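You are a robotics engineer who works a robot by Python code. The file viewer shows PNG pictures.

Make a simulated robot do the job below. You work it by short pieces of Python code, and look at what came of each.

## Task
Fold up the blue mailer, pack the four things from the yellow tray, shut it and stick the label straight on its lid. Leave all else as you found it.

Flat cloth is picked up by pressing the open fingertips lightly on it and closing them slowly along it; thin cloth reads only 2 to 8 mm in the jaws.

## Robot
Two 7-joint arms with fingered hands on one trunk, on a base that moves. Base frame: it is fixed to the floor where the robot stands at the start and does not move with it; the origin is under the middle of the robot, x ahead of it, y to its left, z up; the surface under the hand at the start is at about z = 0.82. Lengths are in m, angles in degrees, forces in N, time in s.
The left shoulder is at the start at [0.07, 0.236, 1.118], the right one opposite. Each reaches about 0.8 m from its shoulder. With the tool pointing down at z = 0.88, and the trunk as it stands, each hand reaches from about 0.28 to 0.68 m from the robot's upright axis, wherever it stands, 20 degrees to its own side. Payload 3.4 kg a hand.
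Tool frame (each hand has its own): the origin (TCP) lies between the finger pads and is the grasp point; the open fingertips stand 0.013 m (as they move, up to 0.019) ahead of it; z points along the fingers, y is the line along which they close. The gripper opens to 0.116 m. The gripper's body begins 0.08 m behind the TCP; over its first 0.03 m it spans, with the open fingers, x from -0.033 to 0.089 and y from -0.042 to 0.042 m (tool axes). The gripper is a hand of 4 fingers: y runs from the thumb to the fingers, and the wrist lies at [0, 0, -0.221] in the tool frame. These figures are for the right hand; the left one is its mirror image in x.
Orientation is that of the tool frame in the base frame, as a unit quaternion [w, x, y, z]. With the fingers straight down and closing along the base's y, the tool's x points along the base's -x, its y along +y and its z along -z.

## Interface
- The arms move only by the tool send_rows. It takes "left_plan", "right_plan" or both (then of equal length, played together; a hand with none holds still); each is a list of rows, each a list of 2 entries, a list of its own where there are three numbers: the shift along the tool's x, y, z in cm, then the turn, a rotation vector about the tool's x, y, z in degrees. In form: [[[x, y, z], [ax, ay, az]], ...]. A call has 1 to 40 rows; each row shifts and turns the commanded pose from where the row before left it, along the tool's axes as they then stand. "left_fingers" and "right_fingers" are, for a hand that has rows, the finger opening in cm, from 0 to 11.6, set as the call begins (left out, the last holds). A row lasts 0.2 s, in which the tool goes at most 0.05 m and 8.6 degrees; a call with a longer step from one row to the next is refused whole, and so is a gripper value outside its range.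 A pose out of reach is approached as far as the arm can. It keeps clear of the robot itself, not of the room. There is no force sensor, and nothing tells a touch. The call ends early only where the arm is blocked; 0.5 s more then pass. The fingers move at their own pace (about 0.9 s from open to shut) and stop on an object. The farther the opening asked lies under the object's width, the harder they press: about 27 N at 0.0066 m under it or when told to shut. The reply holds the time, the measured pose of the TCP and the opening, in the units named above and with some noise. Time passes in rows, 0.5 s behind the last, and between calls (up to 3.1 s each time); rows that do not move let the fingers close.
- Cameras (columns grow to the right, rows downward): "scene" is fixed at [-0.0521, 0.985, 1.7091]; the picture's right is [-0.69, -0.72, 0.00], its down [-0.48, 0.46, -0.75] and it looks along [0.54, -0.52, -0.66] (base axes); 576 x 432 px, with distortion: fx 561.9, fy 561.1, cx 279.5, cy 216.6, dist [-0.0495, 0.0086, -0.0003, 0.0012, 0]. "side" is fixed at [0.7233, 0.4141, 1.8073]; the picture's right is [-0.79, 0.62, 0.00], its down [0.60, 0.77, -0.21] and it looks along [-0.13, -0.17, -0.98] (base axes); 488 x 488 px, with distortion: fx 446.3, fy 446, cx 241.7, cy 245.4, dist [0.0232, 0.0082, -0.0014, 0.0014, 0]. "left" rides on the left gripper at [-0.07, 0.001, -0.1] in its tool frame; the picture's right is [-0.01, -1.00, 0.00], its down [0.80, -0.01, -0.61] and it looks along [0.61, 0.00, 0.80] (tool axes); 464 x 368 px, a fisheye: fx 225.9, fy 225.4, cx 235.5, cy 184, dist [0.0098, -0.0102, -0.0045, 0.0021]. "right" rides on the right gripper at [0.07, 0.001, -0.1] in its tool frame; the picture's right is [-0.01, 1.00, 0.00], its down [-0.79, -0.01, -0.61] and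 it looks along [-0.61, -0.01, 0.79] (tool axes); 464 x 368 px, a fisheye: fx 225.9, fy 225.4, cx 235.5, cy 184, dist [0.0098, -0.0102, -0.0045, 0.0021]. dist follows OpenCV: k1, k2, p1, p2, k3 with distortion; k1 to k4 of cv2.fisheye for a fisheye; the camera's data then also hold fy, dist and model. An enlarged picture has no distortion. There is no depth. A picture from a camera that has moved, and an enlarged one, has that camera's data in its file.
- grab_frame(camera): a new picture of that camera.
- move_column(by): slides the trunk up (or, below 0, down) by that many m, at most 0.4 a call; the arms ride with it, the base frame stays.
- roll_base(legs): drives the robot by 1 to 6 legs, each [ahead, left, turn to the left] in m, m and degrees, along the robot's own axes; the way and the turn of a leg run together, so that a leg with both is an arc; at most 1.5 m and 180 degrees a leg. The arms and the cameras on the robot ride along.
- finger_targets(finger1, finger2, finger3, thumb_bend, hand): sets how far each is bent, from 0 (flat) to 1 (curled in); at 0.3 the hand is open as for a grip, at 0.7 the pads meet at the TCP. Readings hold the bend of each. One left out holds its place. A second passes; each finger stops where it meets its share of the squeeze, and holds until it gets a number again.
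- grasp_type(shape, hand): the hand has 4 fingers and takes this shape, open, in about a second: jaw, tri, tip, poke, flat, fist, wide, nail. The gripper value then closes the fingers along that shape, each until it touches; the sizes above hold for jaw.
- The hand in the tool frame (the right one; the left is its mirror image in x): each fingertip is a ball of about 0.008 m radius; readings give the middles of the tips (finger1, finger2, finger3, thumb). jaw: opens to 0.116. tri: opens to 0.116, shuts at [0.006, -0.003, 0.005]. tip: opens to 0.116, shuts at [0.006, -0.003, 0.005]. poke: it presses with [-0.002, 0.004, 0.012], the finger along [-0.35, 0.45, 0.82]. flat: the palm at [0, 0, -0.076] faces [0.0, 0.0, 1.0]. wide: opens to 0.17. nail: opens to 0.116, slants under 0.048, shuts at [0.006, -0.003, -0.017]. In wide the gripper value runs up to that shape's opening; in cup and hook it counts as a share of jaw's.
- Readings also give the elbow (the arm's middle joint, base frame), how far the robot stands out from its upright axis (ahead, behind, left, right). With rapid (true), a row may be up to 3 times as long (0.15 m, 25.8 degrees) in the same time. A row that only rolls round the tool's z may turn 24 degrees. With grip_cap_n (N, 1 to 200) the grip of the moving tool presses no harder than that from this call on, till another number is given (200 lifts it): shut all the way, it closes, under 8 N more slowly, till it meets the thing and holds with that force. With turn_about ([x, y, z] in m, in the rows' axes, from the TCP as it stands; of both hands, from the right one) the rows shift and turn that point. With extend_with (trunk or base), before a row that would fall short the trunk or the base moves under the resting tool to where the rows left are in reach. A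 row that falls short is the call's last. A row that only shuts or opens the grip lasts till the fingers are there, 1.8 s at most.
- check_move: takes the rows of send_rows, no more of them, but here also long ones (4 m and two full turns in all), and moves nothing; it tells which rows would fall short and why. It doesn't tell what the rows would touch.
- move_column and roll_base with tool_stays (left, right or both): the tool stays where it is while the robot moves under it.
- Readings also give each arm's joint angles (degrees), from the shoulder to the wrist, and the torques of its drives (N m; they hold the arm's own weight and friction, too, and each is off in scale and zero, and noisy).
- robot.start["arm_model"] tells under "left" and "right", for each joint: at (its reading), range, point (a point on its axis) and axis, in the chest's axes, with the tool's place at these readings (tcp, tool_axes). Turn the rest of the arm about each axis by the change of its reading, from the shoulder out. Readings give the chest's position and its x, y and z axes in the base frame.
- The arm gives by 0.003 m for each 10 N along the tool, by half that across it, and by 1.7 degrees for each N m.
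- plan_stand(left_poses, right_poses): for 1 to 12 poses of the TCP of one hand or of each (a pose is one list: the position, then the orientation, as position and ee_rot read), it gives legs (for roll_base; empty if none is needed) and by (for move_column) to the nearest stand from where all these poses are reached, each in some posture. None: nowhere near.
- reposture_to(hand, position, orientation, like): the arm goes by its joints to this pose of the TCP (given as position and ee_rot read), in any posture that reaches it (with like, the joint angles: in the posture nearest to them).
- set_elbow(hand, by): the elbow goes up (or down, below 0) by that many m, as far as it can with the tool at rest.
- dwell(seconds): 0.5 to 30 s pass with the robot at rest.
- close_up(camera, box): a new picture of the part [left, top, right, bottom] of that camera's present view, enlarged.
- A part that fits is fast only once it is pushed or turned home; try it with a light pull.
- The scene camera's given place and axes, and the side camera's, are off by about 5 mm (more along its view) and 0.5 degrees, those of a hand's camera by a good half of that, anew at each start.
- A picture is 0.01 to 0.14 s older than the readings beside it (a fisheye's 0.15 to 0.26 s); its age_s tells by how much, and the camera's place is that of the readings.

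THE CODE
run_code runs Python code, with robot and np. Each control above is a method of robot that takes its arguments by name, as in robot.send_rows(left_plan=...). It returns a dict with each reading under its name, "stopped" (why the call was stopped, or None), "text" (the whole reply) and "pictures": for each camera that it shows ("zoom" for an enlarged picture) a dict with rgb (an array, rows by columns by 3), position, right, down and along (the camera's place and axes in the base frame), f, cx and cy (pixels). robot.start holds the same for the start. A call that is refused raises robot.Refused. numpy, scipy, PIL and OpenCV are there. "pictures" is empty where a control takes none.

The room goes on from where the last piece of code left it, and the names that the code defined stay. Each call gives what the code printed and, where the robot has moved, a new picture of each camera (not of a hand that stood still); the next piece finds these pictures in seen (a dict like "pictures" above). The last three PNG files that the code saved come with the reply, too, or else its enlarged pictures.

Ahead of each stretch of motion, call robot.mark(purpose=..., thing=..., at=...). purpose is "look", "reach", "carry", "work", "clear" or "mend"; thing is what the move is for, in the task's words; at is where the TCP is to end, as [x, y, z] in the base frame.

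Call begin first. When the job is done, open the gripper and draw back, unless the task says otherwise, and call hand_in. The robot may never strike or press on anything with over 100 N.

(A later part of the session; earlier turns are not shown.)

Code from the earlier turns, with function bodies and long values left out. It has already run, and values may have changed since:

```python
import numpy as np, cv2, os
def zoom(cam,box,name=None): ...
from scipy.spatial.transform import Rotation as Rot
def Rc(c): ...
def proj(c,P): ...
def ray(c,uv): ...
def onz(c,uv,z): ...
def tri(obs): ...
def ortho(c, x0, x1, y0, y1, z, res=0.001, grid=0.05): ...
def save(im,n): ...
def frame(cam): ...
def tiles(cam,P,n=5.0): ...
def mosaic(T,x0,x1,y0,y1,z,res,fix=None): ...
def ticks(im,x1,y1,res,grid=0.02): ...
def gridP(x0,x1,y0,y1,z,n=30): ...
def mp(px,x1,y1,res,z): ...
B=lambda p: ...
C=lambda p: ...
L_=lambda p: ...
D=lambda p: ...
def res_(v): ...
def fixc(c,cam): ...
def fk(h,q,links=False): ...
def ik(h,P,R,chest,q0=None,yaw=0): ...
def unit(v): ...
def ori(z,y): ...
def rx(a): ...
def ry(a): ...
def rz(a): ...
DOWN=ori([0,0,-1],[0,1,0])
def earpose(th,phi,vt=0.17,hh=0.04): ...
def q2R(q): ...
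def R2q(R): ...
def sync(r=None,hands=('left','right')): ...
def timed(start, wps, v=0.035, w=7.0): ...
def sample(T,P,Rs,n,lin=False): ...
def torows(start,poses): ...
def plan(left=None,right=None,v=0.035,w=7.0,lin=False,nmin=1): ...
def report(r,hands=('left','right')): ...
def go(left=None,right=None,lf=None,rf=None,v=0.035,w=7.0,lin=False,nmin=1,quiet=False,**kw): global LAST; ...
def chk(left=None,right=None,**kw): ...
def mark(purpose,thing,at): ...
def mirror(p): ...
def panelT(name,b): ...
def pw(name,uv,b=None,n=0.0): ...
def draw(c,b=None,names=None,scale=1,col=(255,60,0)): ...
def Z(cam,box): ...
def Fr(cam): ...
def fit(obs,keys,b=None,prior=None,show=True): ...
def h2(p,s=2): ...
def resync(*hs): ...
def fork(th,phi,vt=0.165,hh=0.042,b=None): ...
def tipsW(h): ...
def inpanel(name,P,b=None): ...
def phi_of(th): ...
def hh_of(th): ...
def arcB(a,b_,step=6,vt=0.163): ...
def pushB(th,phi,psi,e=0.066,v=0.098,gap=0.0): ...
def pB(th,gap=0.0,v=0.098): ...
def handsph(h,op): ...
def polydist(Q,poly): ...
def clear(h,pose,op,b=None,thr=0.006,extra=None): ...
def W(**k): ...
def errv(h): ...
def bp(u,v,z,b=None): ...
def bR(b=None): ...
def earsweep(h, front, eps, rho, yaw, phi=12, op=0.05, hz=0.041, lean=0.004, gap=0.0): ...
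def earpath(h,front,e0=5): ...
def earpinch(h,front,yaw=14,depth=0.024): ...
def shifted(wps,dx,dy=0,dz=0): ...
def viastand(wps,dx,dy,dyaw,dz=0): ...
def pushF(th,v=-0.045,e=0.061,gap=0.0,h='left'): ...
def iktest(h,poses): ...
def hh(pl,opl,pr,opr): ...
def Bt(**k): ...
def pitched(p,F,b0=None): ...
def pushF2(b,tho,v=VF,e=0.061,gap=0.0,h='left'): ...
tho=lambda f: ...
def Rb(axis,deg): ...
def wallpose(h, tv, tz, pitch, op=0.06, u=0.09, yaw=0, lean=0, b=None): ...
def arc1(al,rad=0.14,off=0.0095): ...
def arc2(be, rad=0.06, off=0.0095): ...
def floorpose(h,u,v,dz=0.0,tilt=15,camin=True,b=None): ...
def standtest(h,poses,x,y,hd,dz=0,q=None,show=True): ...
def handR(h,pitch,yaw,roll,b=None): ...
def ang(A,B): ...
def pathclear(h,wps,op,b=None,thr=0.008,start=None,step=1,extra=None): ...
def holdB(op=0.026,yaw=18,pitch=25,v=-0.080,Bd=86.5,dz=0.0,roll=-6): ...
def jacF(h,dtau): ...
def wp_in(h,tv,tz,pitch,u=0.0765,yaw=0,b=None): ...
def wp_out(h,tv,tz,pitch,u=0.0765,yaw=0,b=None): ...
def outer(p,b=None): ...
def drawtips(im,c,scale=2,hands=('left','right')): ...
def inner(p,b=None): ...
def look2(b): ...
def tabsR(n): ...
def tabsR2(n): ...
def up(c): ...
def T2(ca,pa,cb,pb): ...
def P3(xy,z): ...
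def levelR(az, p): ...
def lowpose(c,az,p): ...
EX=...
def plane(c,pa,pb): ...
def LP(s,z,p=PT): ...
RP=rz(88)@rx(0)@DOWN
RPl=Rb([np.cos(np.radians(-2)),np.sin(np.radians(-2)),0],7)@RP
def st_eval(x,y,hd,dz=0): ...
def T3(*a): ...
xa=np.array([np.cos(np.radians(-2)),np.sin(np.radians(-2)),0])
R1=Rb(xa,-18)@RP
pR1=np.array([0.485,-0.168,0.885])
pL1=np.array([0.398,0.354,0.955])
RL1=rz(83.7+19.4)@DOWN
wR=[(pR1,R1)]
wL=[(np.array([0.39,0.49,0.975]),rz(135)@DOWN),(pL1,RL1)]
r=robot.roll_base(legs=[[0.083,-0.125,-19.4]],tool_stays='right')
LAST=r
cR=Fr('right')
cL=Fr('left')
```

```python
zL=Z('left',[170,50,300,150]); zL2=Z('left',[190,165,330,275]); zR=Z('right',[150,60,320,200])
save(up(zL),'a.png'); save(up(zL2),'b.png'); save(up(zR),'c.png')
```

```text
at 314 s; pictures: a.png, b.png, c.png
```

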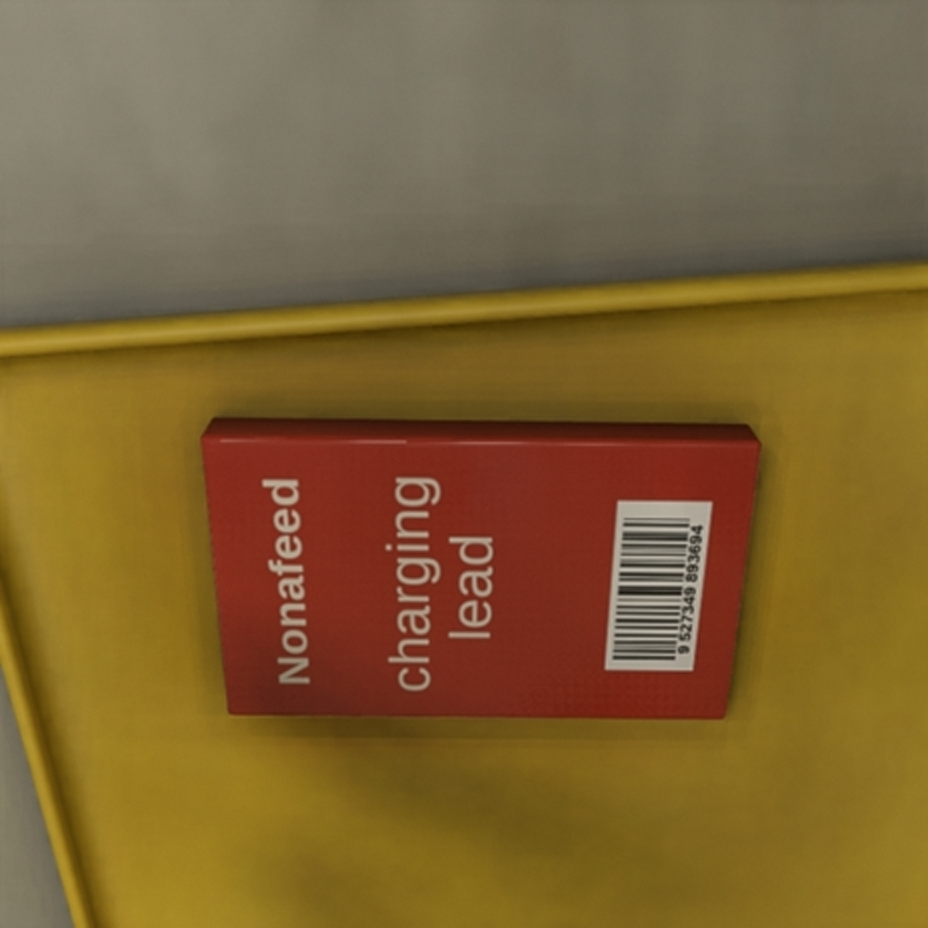

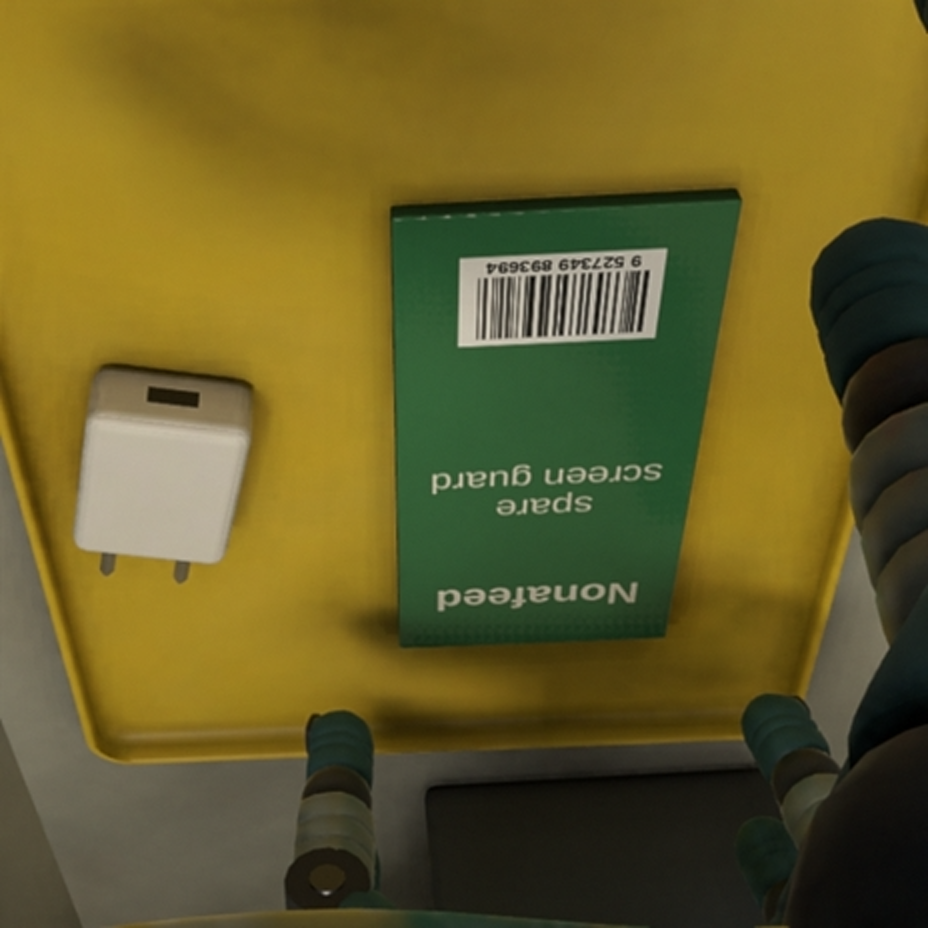

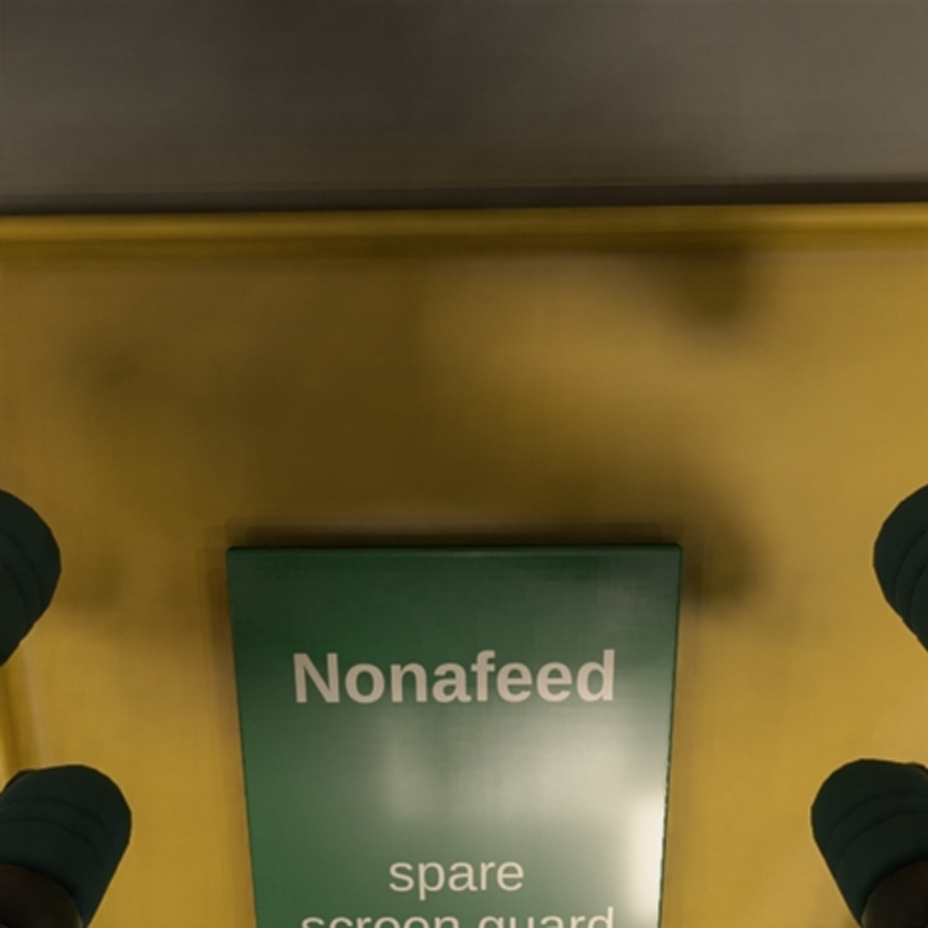

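```python
def rect(c,pts,z,name):
    P=np.array([onz(c,h2(p),z) for p in pts]); e=[np.linalg.norm(P[(i+1)%4]-P[i]) for i in range(4)]
    a=[np.degrees(np.arctan2(*(P[(i+1)%4]-P[i])[1::-1])) for i in range(4)]
    print(name,'centre',np.round(P.mean(0),4),'edges',np.round(e,4),'dirs',np.round(a,1)); print(np.round(P[:,:2],4).tolist()); return P
RED=rect(zL,[(201,438),(762,444),(725,718),(228,714)],0.8357,'red top')
print('red bottom',np.round([onz(zL,h2(p),0.8237) for p in [(213,418),(748,425)]],4))
print('left rim inner',np.round([onz(zL,h2(p),0.832) for p in [(0,357),(400,324),(928,289)]],4))
PK=rect(zL2,[(391,219),(741,200),(664,636),(400,647)],0.828,'pack (L cam)')
print('pack R cam',np.round([onz(zR,h2(p),0.828) for p in [(227,551),(683,548)]],4),np.round([onz(cR,h2(p),0.828) for p in [(399,573),(540,572)]],4))
print('right rim (R cam) top',np.round([onz(zR,h2(p),0.833) for p in [(0,228),(460,220),(928,214)]],4))
print('right rim (R cam) foot',np.round([onz(zR,h2(p),0.8237) for p in [(0,262),(460,253),(928,247)]],4))
print('right rim (L cam) top',np.round([onz(zL2,h2(p),0.833) for p in [(130,760),(500,747),(740,738)]],4))
CH=rect(zL2,[(86,417),(248,433),(222,562),(75,548)],0.8433,'charger top')
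```

```text
red top centre [0.4503 0.0662 0.8357] edges [0.0832 0.0432 0.0831 0.0433] dirs [ -6.4 -96.6 173.7  83.5]
[[0.4115, 0.0923], [0.4941, 0.0831], [0.4892, 0.0401], [0.4065, 0.0493]]
red bottom [[0.4115 0.0924 0.8237]
 [0.494  0.083  0.8237]]
left rim inner [[0.384  0.1054 0.832 ]
 [0.4425 0.1038 0.832 ]
 [0.5176 0.1006 0.832 ]]
pack (L cam) centre [ 0.4925 -0.1086  0.828 ] edges [0.0725 0.1488 0.0722 0.1487] dirs [ -2.  -92.4 177.9  87.7]
[[0.4593, -0.033], [0.5317, -0.0356], [0.5256, -0.1843], [0.4534, -0.1816]]
pack R cam [[ 0.526  -0.1843  0.828 ]
 [ 0.451  -0.181   0.828 ]] [[ 0.5333 -0.0307  0.828 ]
 [ 0.4579 -0.0277  0.828 ]]
right rim (R cam) top [[ 0.5519 -0.2329  0.833 ]
 [ 0.4851 -0.2304  0.833 ]
 [ 0.4174 -0.2277  0.833 ]]
right rim (R cam) foot [[ 0.5565 -0.2296  0.8237]
 [ 0.4853 -0.2272  0.8237]
 [ 0.4133 -0.2243  0.8237]]
right rim (L cam) top [[ 0.3716 -0.2211  0.833 ]
 [ 0.4799 -0.2259  0.833 ]
 [ 0.5492 -0.2286  0.833 ]]
charger top centre [ 0.4011 -0.095   0.8433] edges [0.0358 0.0451 0.0354 0.0448] dirs [ -14.1 -104.9  165.5   75.6]
[[0.3894, -0.0689], [0.4241, -0.0776], [0.4126, -0.1212], [0.3783, -0.1123]]
at 314 s; pictures: none, as the robot has not moved
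```

```python
im=drawtips(up(cL),cL); 
xa=np.array([np.cos(np.radians(-2.3)),np.sin(np.radians(-2.3)),0]); ya=np.cross([0,0,1],xa)
RP=rz(87.7)@DOWN; RPl=Rb(xa,7)@RP
pRs=np.array([0.4897,-0.159,0.8435])
RLr=rz(83.6)@DOWN; pLr=np.array([0.4497,0.0662,0.856])
wR=[(pRs,RPl)]; wL=[(pLr,RLr)]
EX2={k:EX[k] for k in('chg','rimfar','disp')}
pathclear('right',wR,0.088,extra=EX2,thr=0.01); pathclear('left',wL,0.106,extra=EX2,thr=0.02)
mark('reach','red lead box and green screen-guard pack',pLr)
r=go(left=wL,right=wR,v=0.025,w=5)
print(r['right_elbow'],r['left_elbow'])
cL=Fr('left'); cR=Fr('right')
save(drawtips(up(cL),cL),'a.png'); save(drawtips(up(cR),cR),'b.png')
```

```text
right 3 [ 0.097 -0.474  0.022] ['table/f1tip 8']
rows 6
t 315.4 stopped None
  left [0.4496 0.0654 0.8565] err mm [-0.1 -0.8  0.5] deg [ 0.1 -0.2  0.1] open 0.1061 q [78, 25, -84, 100, 79, -93, -92]
  right [ 0.4893 -0.1606  0.8441] err mm [-0.4 -1.6  0.6] deg [ 0.2  0.1 -0.1] open 0.0893 q [78, 34, -81, 76, 86, -87, -156]
[0.192, -0.2694, 1.0726] [0.4439, 0.3703, 1.0721]
at 315 s; pictures: scene, right, left, side, a.png, b.png
```

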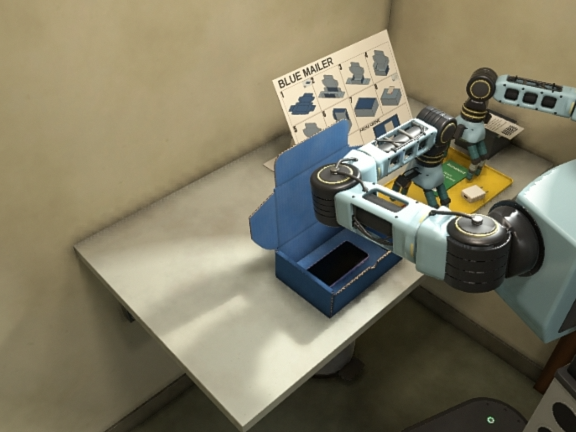

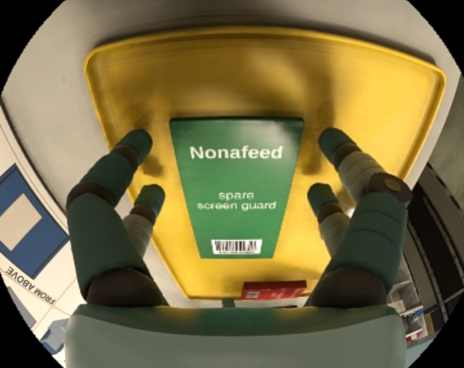

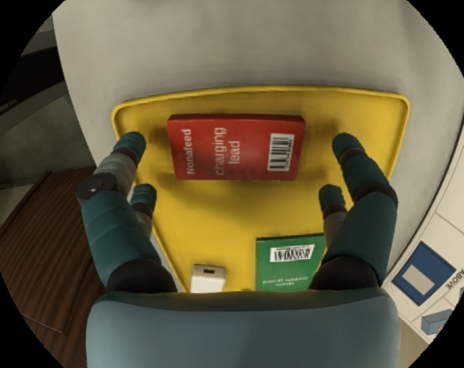

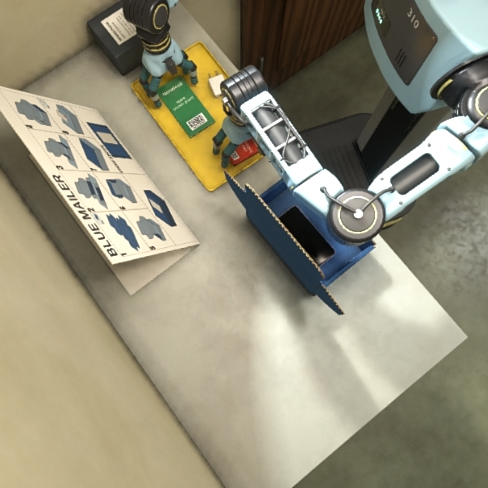

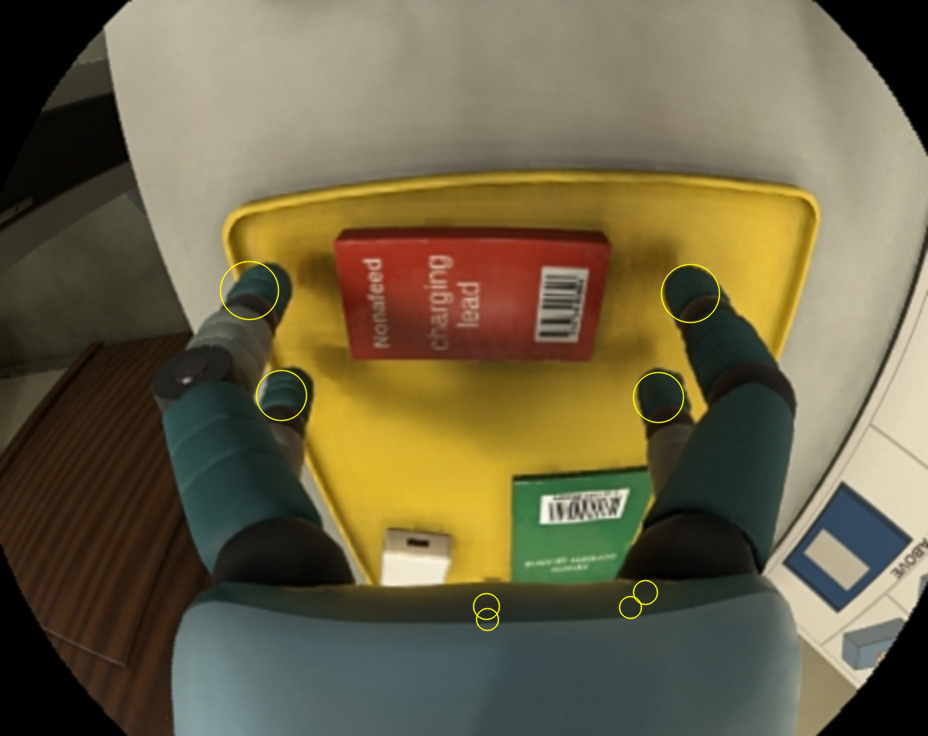

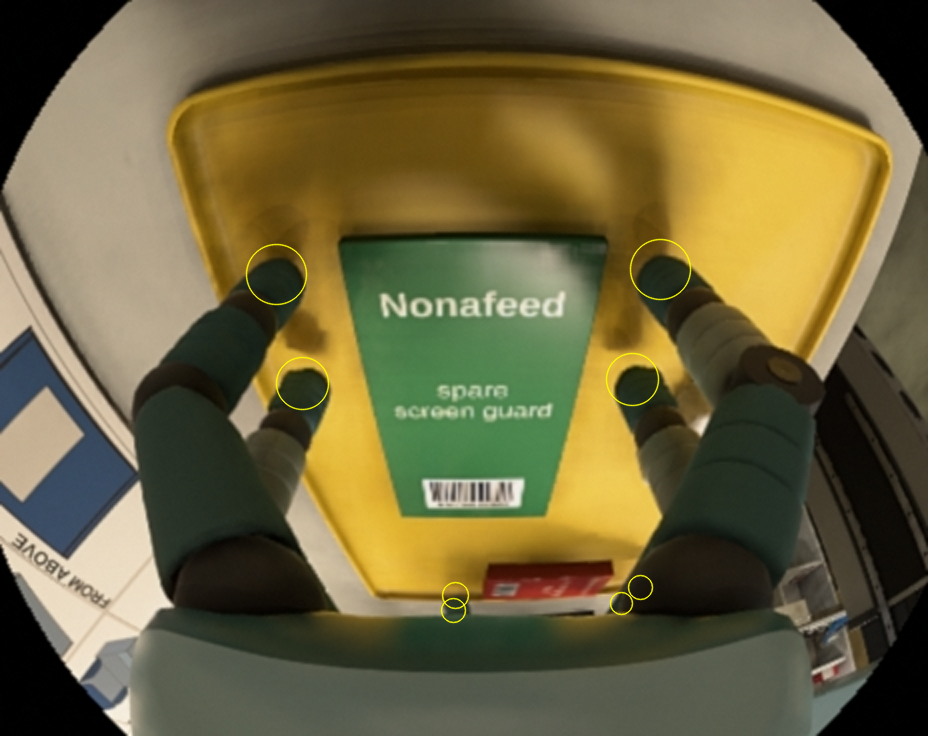

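```python
RED2=rect(cL,[(335,240),(611,244),(592,361),(351,359)],0.8357,'red top')
for a,b in zip([(335,240),(611,244),(592,361),(351,359)],[(201,438),(762,444),(725,718),(228,714)]): print(T3((cL,a),(zL,b)))
PK2=rect(cR,[(340,241),(607,239),(547,516),(402,517)],0.828,'pack R')
print(tipsW('left').round(4)); print(tipsW('right').round(4))
tauR0=np.array(LAST['right_joint torques']); tauL0=np.array(LAST['left_joint torques'])
```

```text
red top centre [0.4509 0.07   0.8357] edges [0.0796 0.0423 0.0812 0.0426] dirs [ -6.8 -95.4 173.4  82.5]
[[0.4138, 0.0958], [0.4928, 0.0864], [0.4889, 0.0443], [0.4082, 0.0536]]
(array([0.4071, 0.0886, 0.8161]), array([0.0007, 0.0007]))
(array([0.4976, 0.0789, 0.8185]), array([0.0005, 0.0005]))
(array([0.4916, 0.0347, 0.8235]), array([0.0006, 0.0006]))
(array([0.4031, 0.044 , 0.8222]), array([0.0005, 0.0005]))
pack R centre [ 0.4896 -0.1027  0.828 ] edges [0.0729 0.1598 0.0768 0.16  ] dirs [177.7  88.3  -2.2 -93.1]
[[0.5226, -0.184], [0.4498, -0.1811], [0.4546, -0.0214], [0.5313, -0.0243]]
[[0.3907 0.0912 0.8515]
 [0.3867 0.053  0.8512]
 [0.5081 0.0398 0.852 ]
 [0.5123 0.0778 0.8523]]
[[ 0.4363 -0.1767  0.8366]
 [ 0.4383 -0.1392  0.8414]
 [ 0.542  -0.1436  0.8423]
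 [ 0.54   -0.1809  0.8371]]
at 315 s; pictures: none, as the robot has not moved
```

```python
pLr=np.array([0.4482,0.0675,0.8378])
mark('reach','red lead box',pLr)
r=go(left=[(pLr,RLr)],lf=9.6,v=0.01,nmin=3)
print(jacF('left',np.array(r['left_joint torques'])-tauL0).round(1))
cL=Fr('left'); zL=Z('left',[120,90,360,230])
save(drawtips(up(zL),zL,hands=('left',)),'a.png')
```

```text
rows 3
t 316.6 stopped None
  left [0.4475 0.0673 0.8392] err mm [-0.7 -0.2  1.4] deg [-0.  -0.3  0.1] open 0.096 q [77, 25, -85, 100, 78, -91, -92]
  right [ 0.4893 -0.1601  0.8442] err mm [-0.4 -1.1  0.7] deg [ 0.3 -0.   0.1] open 0.0893 q [78, 34, -81, 76, 86, -87, -156]
[-0.7  0.8  0.8]
at 317 s; pictures: scene, left, side, a.png
```

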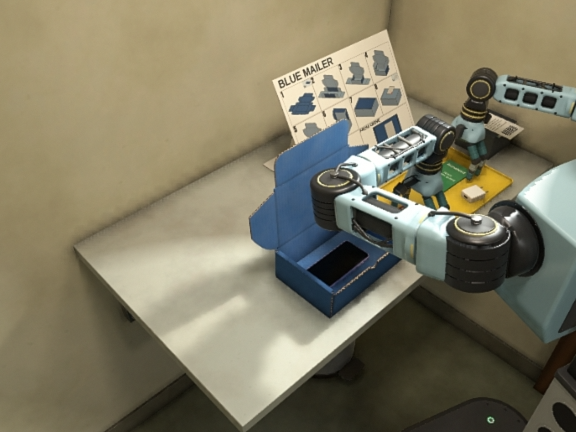

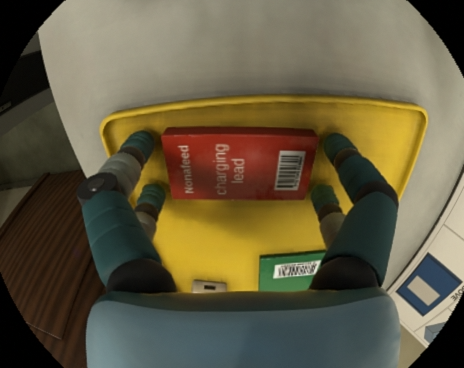

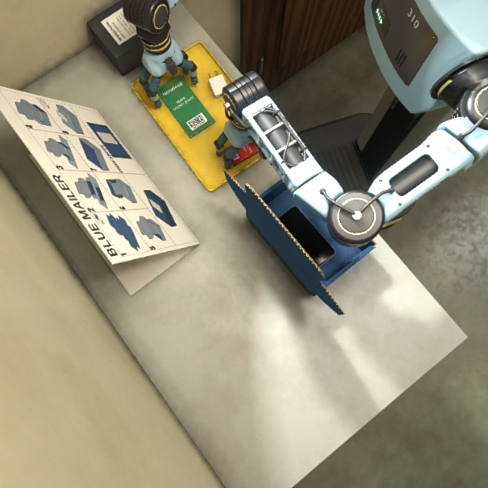

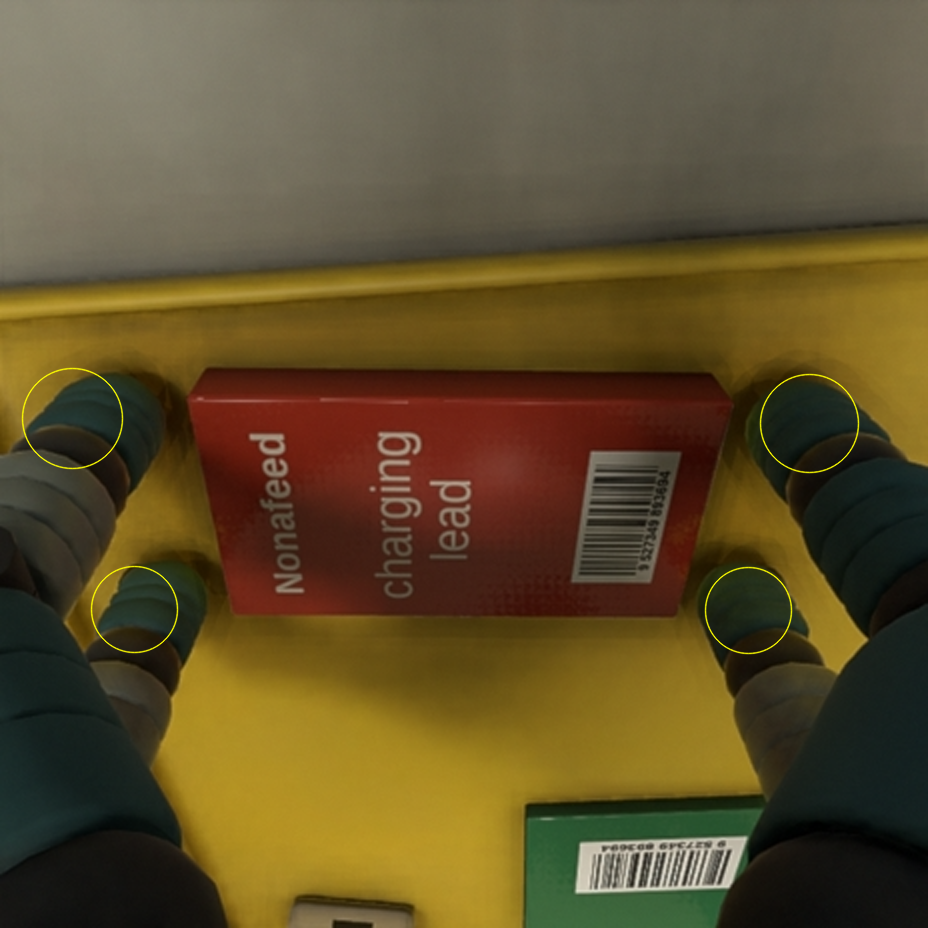

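```python
pLr=np.array([0.4484,0.0692,0.8362])
mark('reach','red lead box',pLr)
r=go(left=[(pLr,RLr)],lf=6.5,nmin=3,grip_cap_n=18)
r=robot.dwell(seconds=0.6); LAST=r
print(r['left_opening'],r['left_fingertips'],r['left_position'],jacF('left',np.array(r['left_joint torques'])-tauL0).round(1))
zL=Z('left',[120,90,360,230])
save(drawtips(up(zL),zL,hands=('left',)),'a.png')
```

```text
rows 3
t 318.2 stopped None
  left [0.4482 0.0684 0.8375] err mm [-0.2 -0.8  1.3] deg [-0.  -0.2  0.1] open 0.0785 q [77, 25, -85, 101, 78, -91, -92]
  right [ 0.4893 -0.1603  0.8441] err mm [-0.4 -1.3  0.6] deg [ 0.3 -0.   0.1] open 0.0893 q [78, 34, -81, 76, 86, -87, -156]
0.0785 [[-0.0192, 0.0489, 0.0054], [0.0187, 0.0483, 0.0053], [0.02, -0.0467, 0.0049], [-0.0189, -0.0454, 0.0037]] [0.4481, 0.0686, 0.8375] [ 0.4 -0.2  0.3]
at 319 s; pictures: scene, left, side, a.png
```

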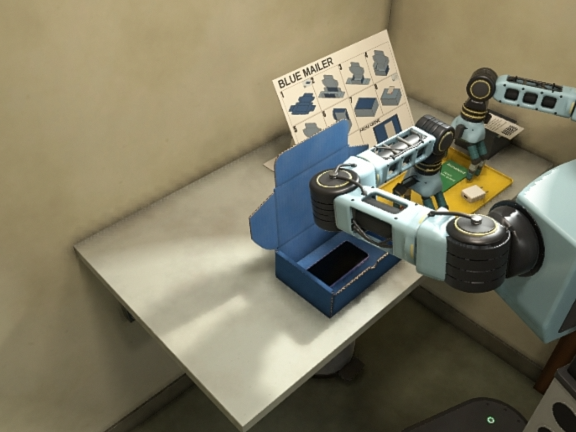

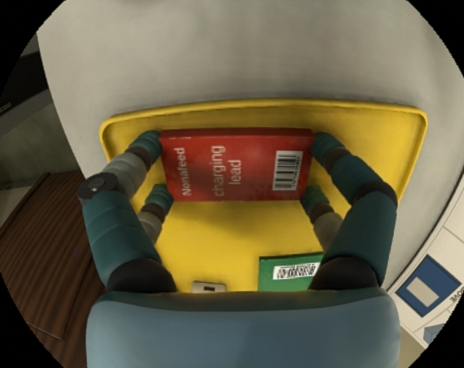

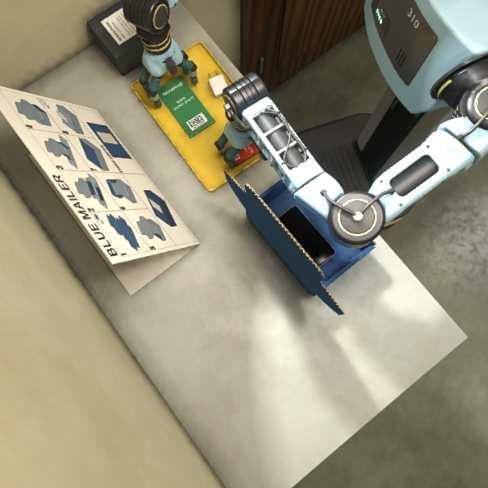

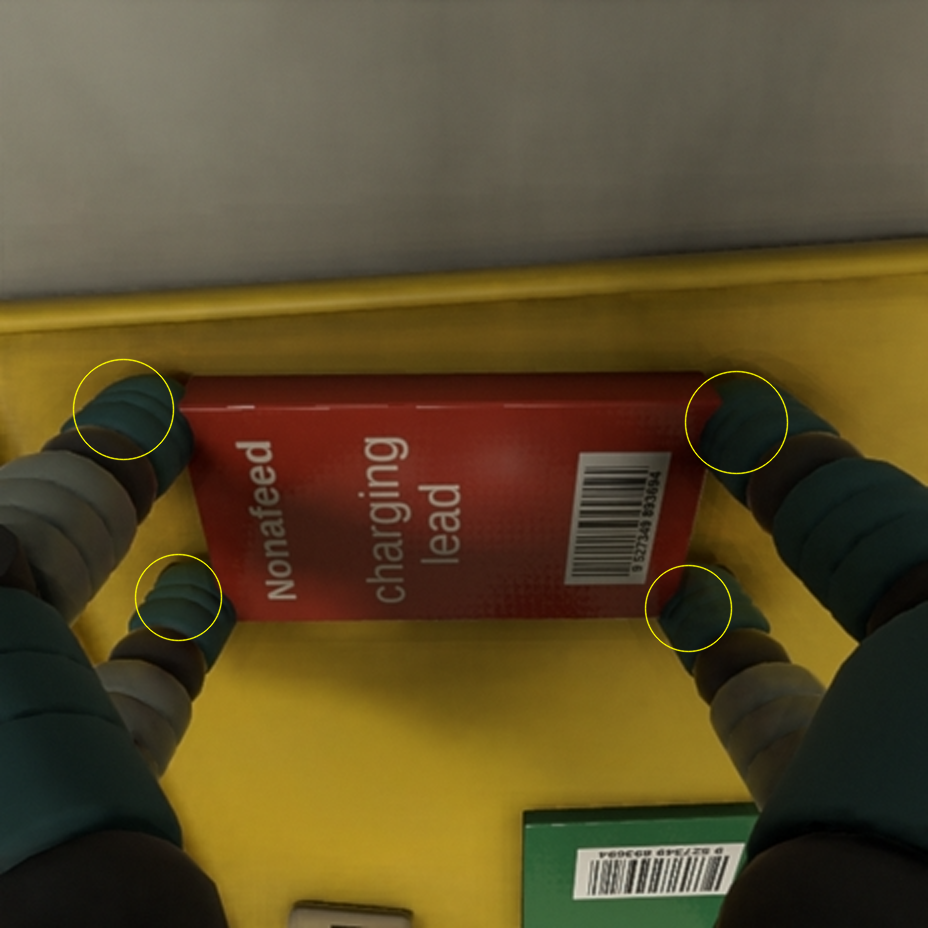

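```python
A=onz(zL,h2((181,409)),0.8357); B_=onz(zL,h2((721,404)),0.8357); C_=onz(zL,h2((660,617)),0.8357); D_=onz(zL,h2((240,620)),0.8357)
ang=lambda a,b: np.degrees(np.arctan2(b[1]-a[1],b[0]-a[0]))
print(A,B_,C_,D_,ang(A,B_),ang(D_,C_))
E1=onz(zL,h2((524,824)),0.828); E2=onz(zL,h2((745,818)),0.828); print('pack end',E1,E2,ang(E1,E2))
pG=np.array(LAST['left_position']); RG=q2R(LAST['left_ee_rot']); print(np.degrees(np.arctan2(-RG[1,1],-RG[0,1])))
RLp=rz(-2.3-ang(D_,C_))@RLr
pa=np.array([0.4945,-0.008,0.8367]); pb=pa-ya*0.051; 
wL=[(np.array([0.47,0.035,0.845]),rz(-4.5+90)@DOWN),(pa,RLp),(pb,RLp),(pb+[0,0,0.024],RLp)]
chk(left=wL,v=0.02);
iktest('left',wL)
```

```text
[0.4121 0.0938 0.8357] [0.492  0.0865 0.8357] [0.4863 0.0446 0.8357] [0.4096 0.0518 0.8357] -5.228454820853361 -5.337354346352154
pack end [ 0.4597 -0.0305  0.828 ] [ 0.5155 -0.0338  0.828 ] -3.3143017750130594
-6.32371410984973
Traceback (most recent call last):
  File "code159", line 9, in <module>
    chk(left=wL,v=0.02);
    ~~~^^^^^^^^^^^^^^^^
  File "code15", line 57, in chk
    PS,RW,n=plan(left,right,**kw)
            ~~~~^^^^^^^^^^^^^^^^^
  File "code15", line 32, in plan
    TT={h:timed(CMD[h],x,v,w) for h,x in W.items()}
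          ~~~~~^^^^^^^^^^^^^^
  File "code15", line 18, in timed
    T.append(T[-1]+max(np.linalg.norm(p-P[-1])/vv,ang(Rs[-1],R)/ww,0.02)); P.append(p); Rs.append(R)
                   ~~~^^^^^^^^^^^^^^^^^^^^^^^^^^^^^^^^^^^^^^^^^^^^^^^^^^
ValueError: The truth value of an array with more than one element is ambiguous. Use a.any() or a.all()
at 319 s; pictures: none, as the robot has not moved
```

```python
def ang(Ra,Rb_): return np.degrees(np.linalg.norm(Rot.from_matrix(Rb_@Ra.T).as_rotvec()))
def dirxy(a,b): return np.degrees(np.arctan2(b[1]-a[1],b[0]-a[0]))
RLp=rz(-2.5+5.3)@RLr
pa=np.array([0.4935,-0.007,0.8367]); pb=pa-ya*0.052
wL=[(np.array([0.47,0.035,0.845]),rz(-4.9+90)@DOWN),(pa,RLp),(pb,RLp),(pb+[0,0,0.024],RLp)]
chk(left=wL,v=0.02);
iktest('left',wL)
```

```text
9 every row is in reach
left fingertips at the last pose, as now bent (base frame): [[0.443, -0.037, 0.857], [0.442, -0.075, 0.857], [0.536, -0.081, 0.857], [0.538, -0.043, 0.858]]
[0.47  0.035 0.845] [ 88.  18. -97.  88.  88. -83. -94.] 0.0 elbow [0.44 0.34 1.11] wrist [0.47 0.03 1.07]
[ 0.494 -0.007  0.837] [  85.    8.  -95.   71.   88.  -83. -100.] 0.0 elbow [0.43 0.29 1.1 ] wrist [ 0.49 -0.01  1.06]
[ 0.491 -0.059  0.837] [  83.   -6.  -92.   53.   86.  -85. -105.] 0.0 elbow [0.41 0.23 1.09] wrist [ 0.49 -0.06  1.06]
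[ 0.491 -0.059  0.861] [  87.   -5.  -93.   54.   89.  -86. -104.] 0.0 elbow [0.41 0.23 1.1 ] wrist [ 0.49 -0.06  1.08]
at 319 s; pictures: scene, side
```

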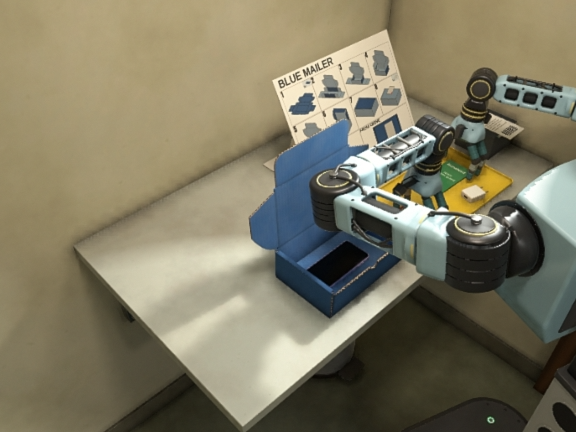

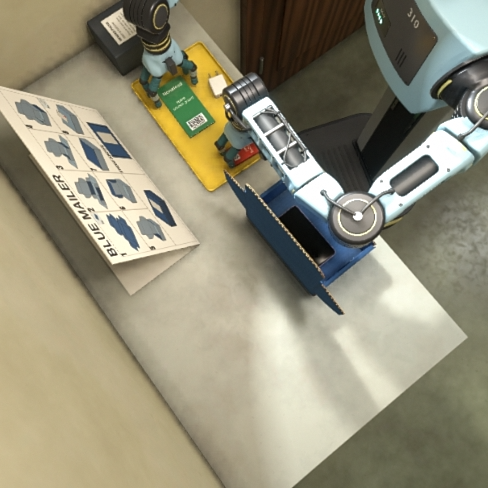

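```python
mark('mend','green screen-guard pack',pa)
pRs=np.array([0.4897,-0.1585,0.8368])
r=go(left=[(np.array([0.468,0.04,0.846]),rz(-5.0+90)@DOWN),(pa,RLp)],right=[(pRs,RPl)],v=0.02)
print('F R',jacF('right',np.array(r['right_joint torques'])-tauR0).round(1),'F L',jacF('left',np.array(r['left_joint torques'])-tauL0).round(1))
zL=Z('left',[120,90,360,290]); cR=Fr('right'); zR=Z('right',[170,215,310,315])
save(up(zL),'a.png'); save(up(zR),'b.png')
```

```text
rows 5
t 320.3 stopped None
  left [ 0.4929 -0.0067  0.8379] err mm [-0.6  0.3  1.2] deg [-0.2  0.  -0. ] open 0.078 q [78, 8, -84, 73, 78, -90, -100]
  right [ 0.4876 -0.1582  0.8396] err mm [-2.1  0.3  2.8] deg [ 0.2 -0.1  0.1] open 0.0893 q [77, 34, -81, 76, 86, -86, -156]
F R [-0.7 -1.2  3.6] F L [ 0.1  0.5 -2.1]
at 320 s; pictures: scene, right, left, side, a.png, b.png
```

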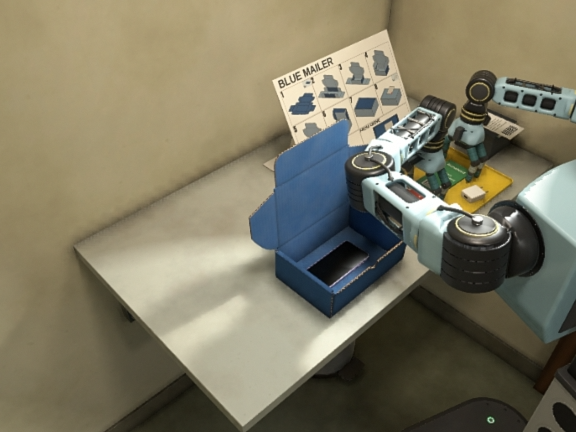

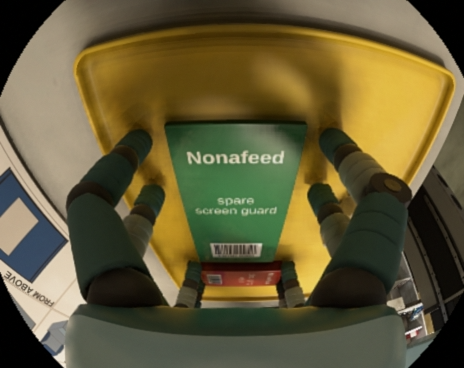

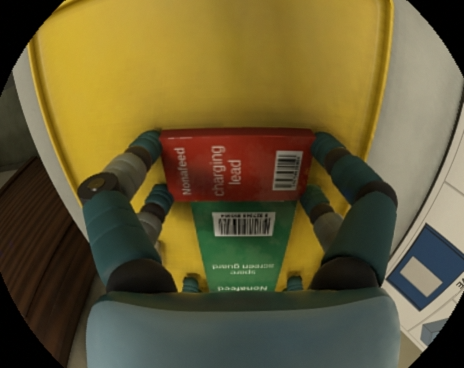

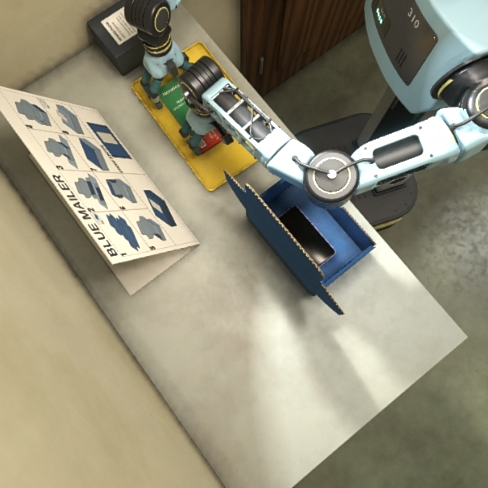

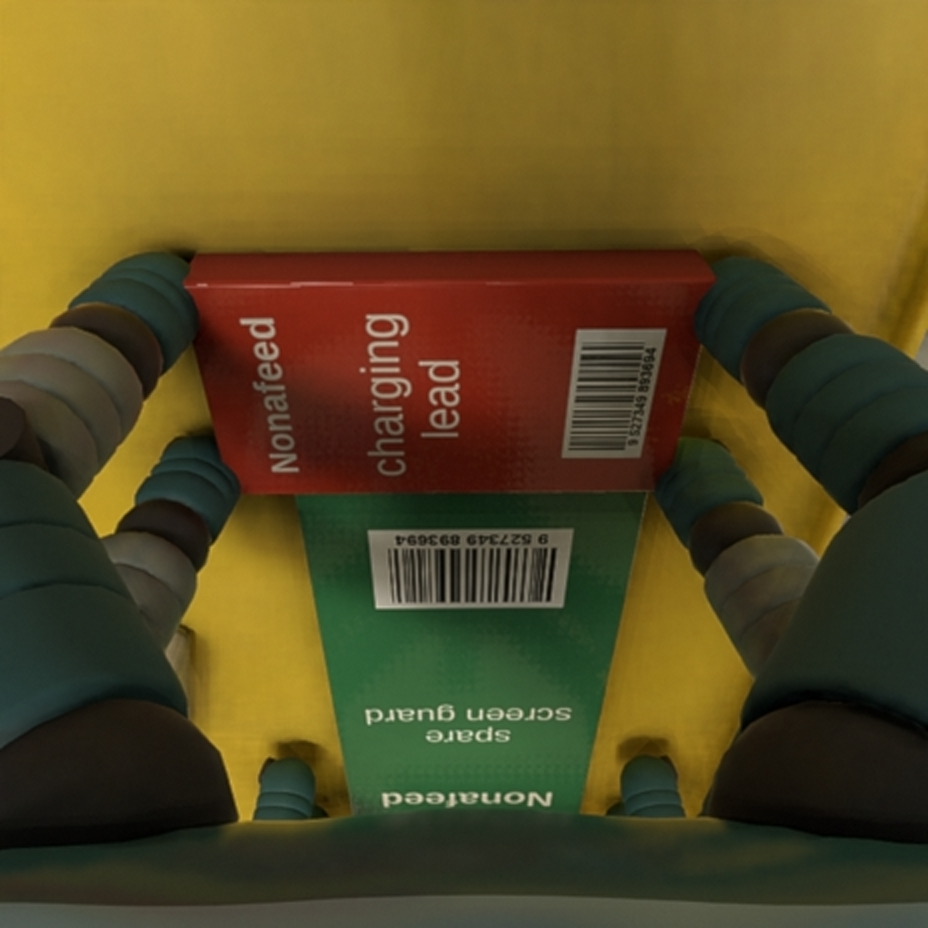

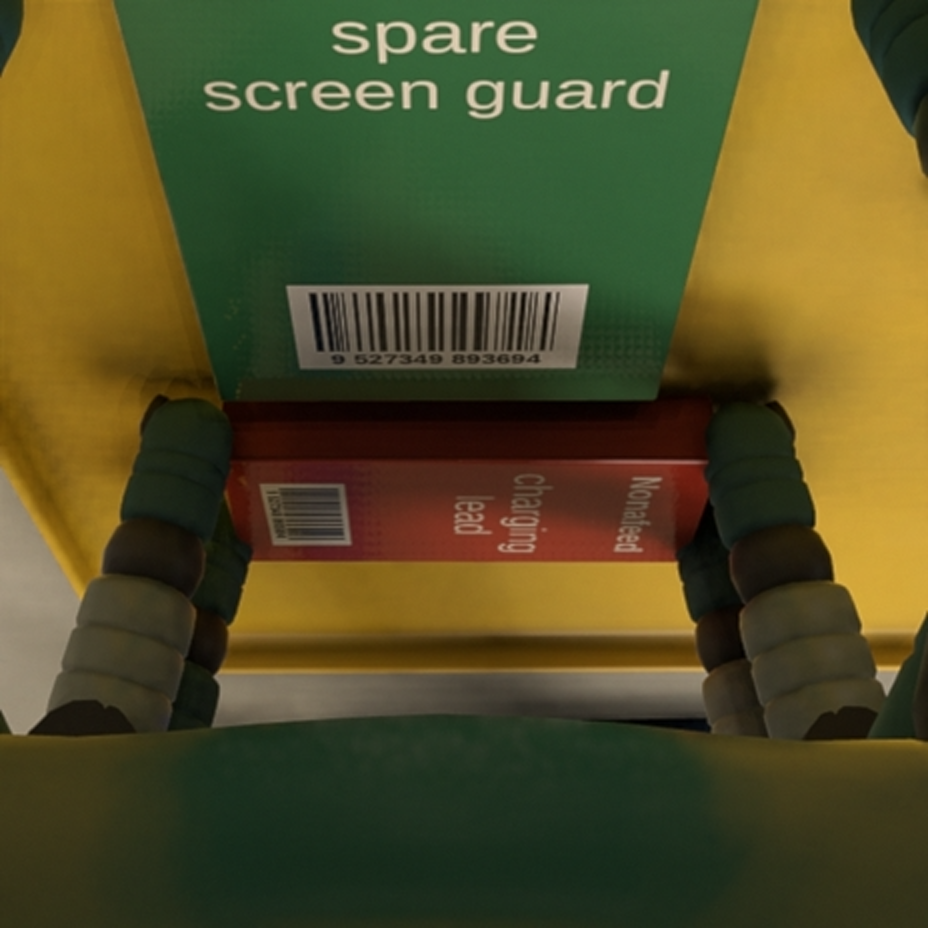

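```python
tauL1=np.array(LAST['left_joint torques'])
pa2=pa+xa*0.0045-ya*0.004; pb=pa2-ya*0.042
mark('mend','green screen-guard pack',pb)
r=go(left=[(pa2,RLp,0.006),(pb,RLp,0.01)],lin=True)
print('F R',jacF('right',np.array(r['right_joint torques'])-tauR0).round(1),'F L',jacF('left',np.array(r['left_joint torques'])-tauL1).round(1))
zR=Z('right',[110,0,360,200]); zR2=Z('right',[160,170,320,315])
save(up(zR),'a.png'); save(up(zR2),'b.png')
```

```text
rows 6
t 322.0 stopped None
  left [ 0.4953 -0.0515  0.8381] err mm [-0.9  1.6  1.4] deg [-0.2  0.   0. ] open 0.0779 q [79, -4, -84, 56, 77, -89, -105]
  right [ 0.4877 -0.1582  0.8395] err mm [-2.   0.3  2.7] deg [ 0.2 -0.1  0.1] open 0.0893 q [77, 34, -81, 76, 86, -86, -156]
F R [ 0.4 -0.3  3.2] F L [-0.1  1.3  1.4]
at 322 s; pictures: scene, left, side, a.png, b.png
```

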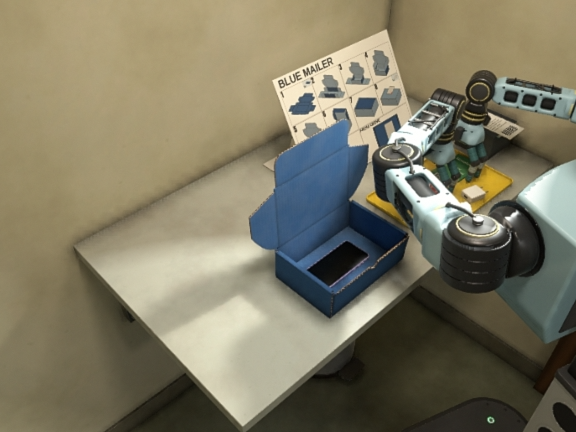

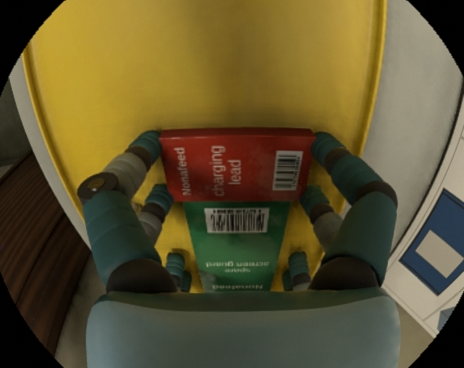

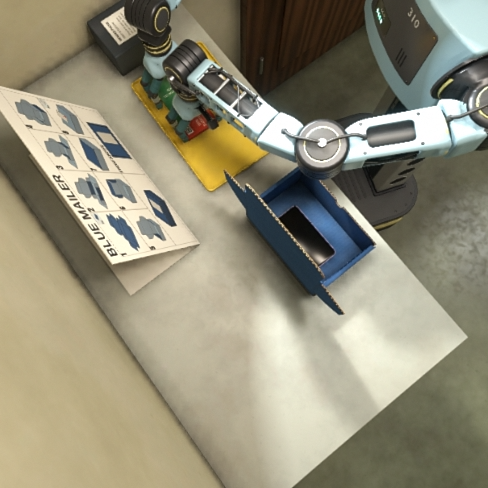

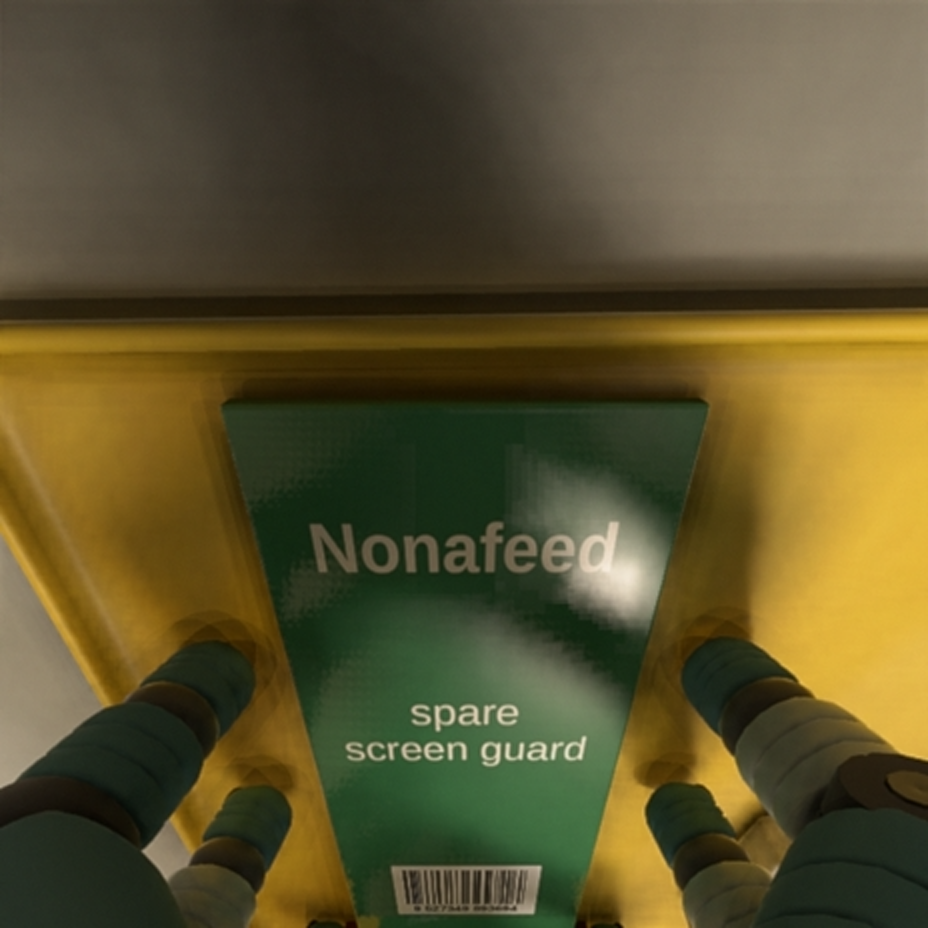

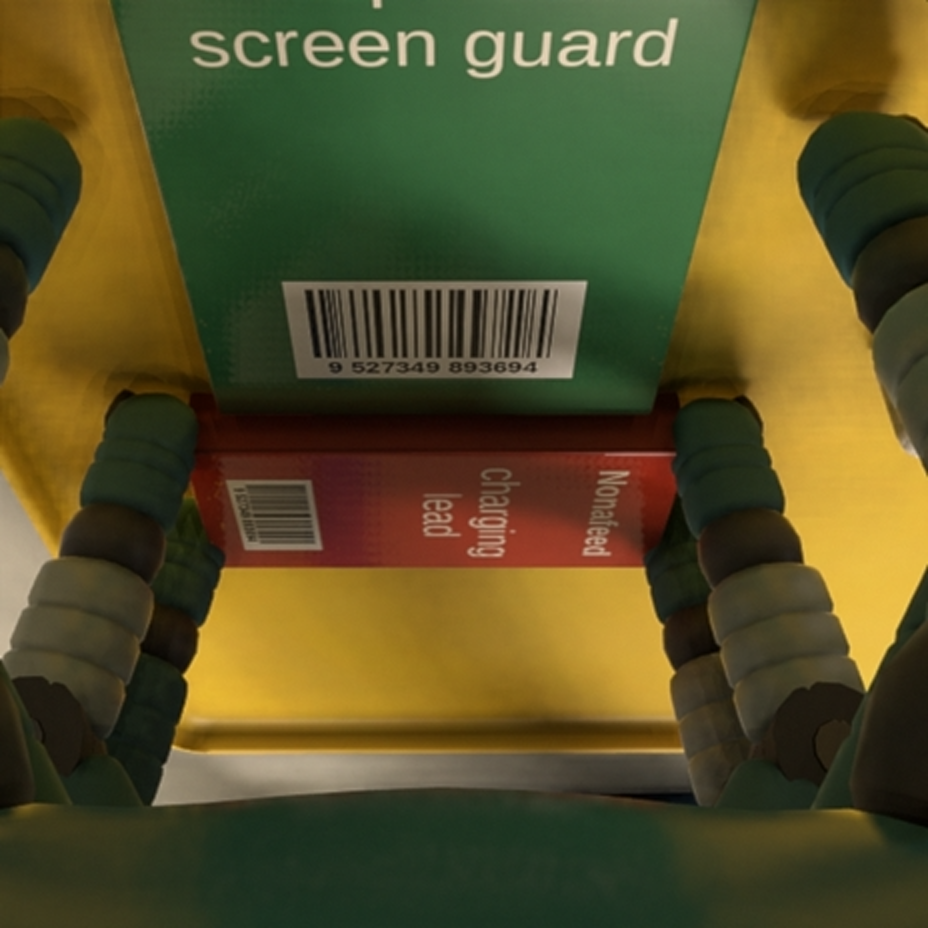

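```python
print('pack end',onz(zR,h2((465,406)),0.828).round(4),'rim inner top',onz(zR,h2((465,349)),0.832).round(4),'rim outer',onz(zR,h2((465,316)),0.832).round(4))
tauL2=np.array(LAST['left_joint torques']); tauR2=np.array(LAST['right_joint torques'])
pc=pb-ya*0.0085
mark('mend','green screen-guard pack',pc)
r=go(left=[(pc,RLp)],v=0.003,lin=True)
print('F R',jacF('right',np.array(r['right_joint torques'])-tauR0).round(1),'F L',jacF('left',np.array(r['left_joint torques'])-tauL2).round(1))
zR=Z('right',[110,0,360,200]); 
save(up(zR),'a.png')
```

```text
pack end [ 0.4855 -0.2235  0.828 ] rim inner top [ 0.4851 -0.2309  0.832 ] rim outer [ 0.4849 -0.2344  0.832 ]
rows 3
t 323.1 stopped None
  left [ 0.4951 -0.0617  0.8378] err mm [-0.7 -0.1  1.1] deg [-0.2  0.   0. ] open 0.0779 q [79, -6, -84, 52, 77, -89, -106]
  right [ 0.4876 -0.1586  0.8394] err mm [-2.1 -0.1  2.6] deg [ 0.2 -0.1 -0.1] open 0.0893 q [77, 34, -81, 76, 86, -86, -156]
F R [ 0.5 -1.3  2.9] F L [-0.3  2.4 -1.5]
at 323 s; pictures: scene, left, side, a.png
```

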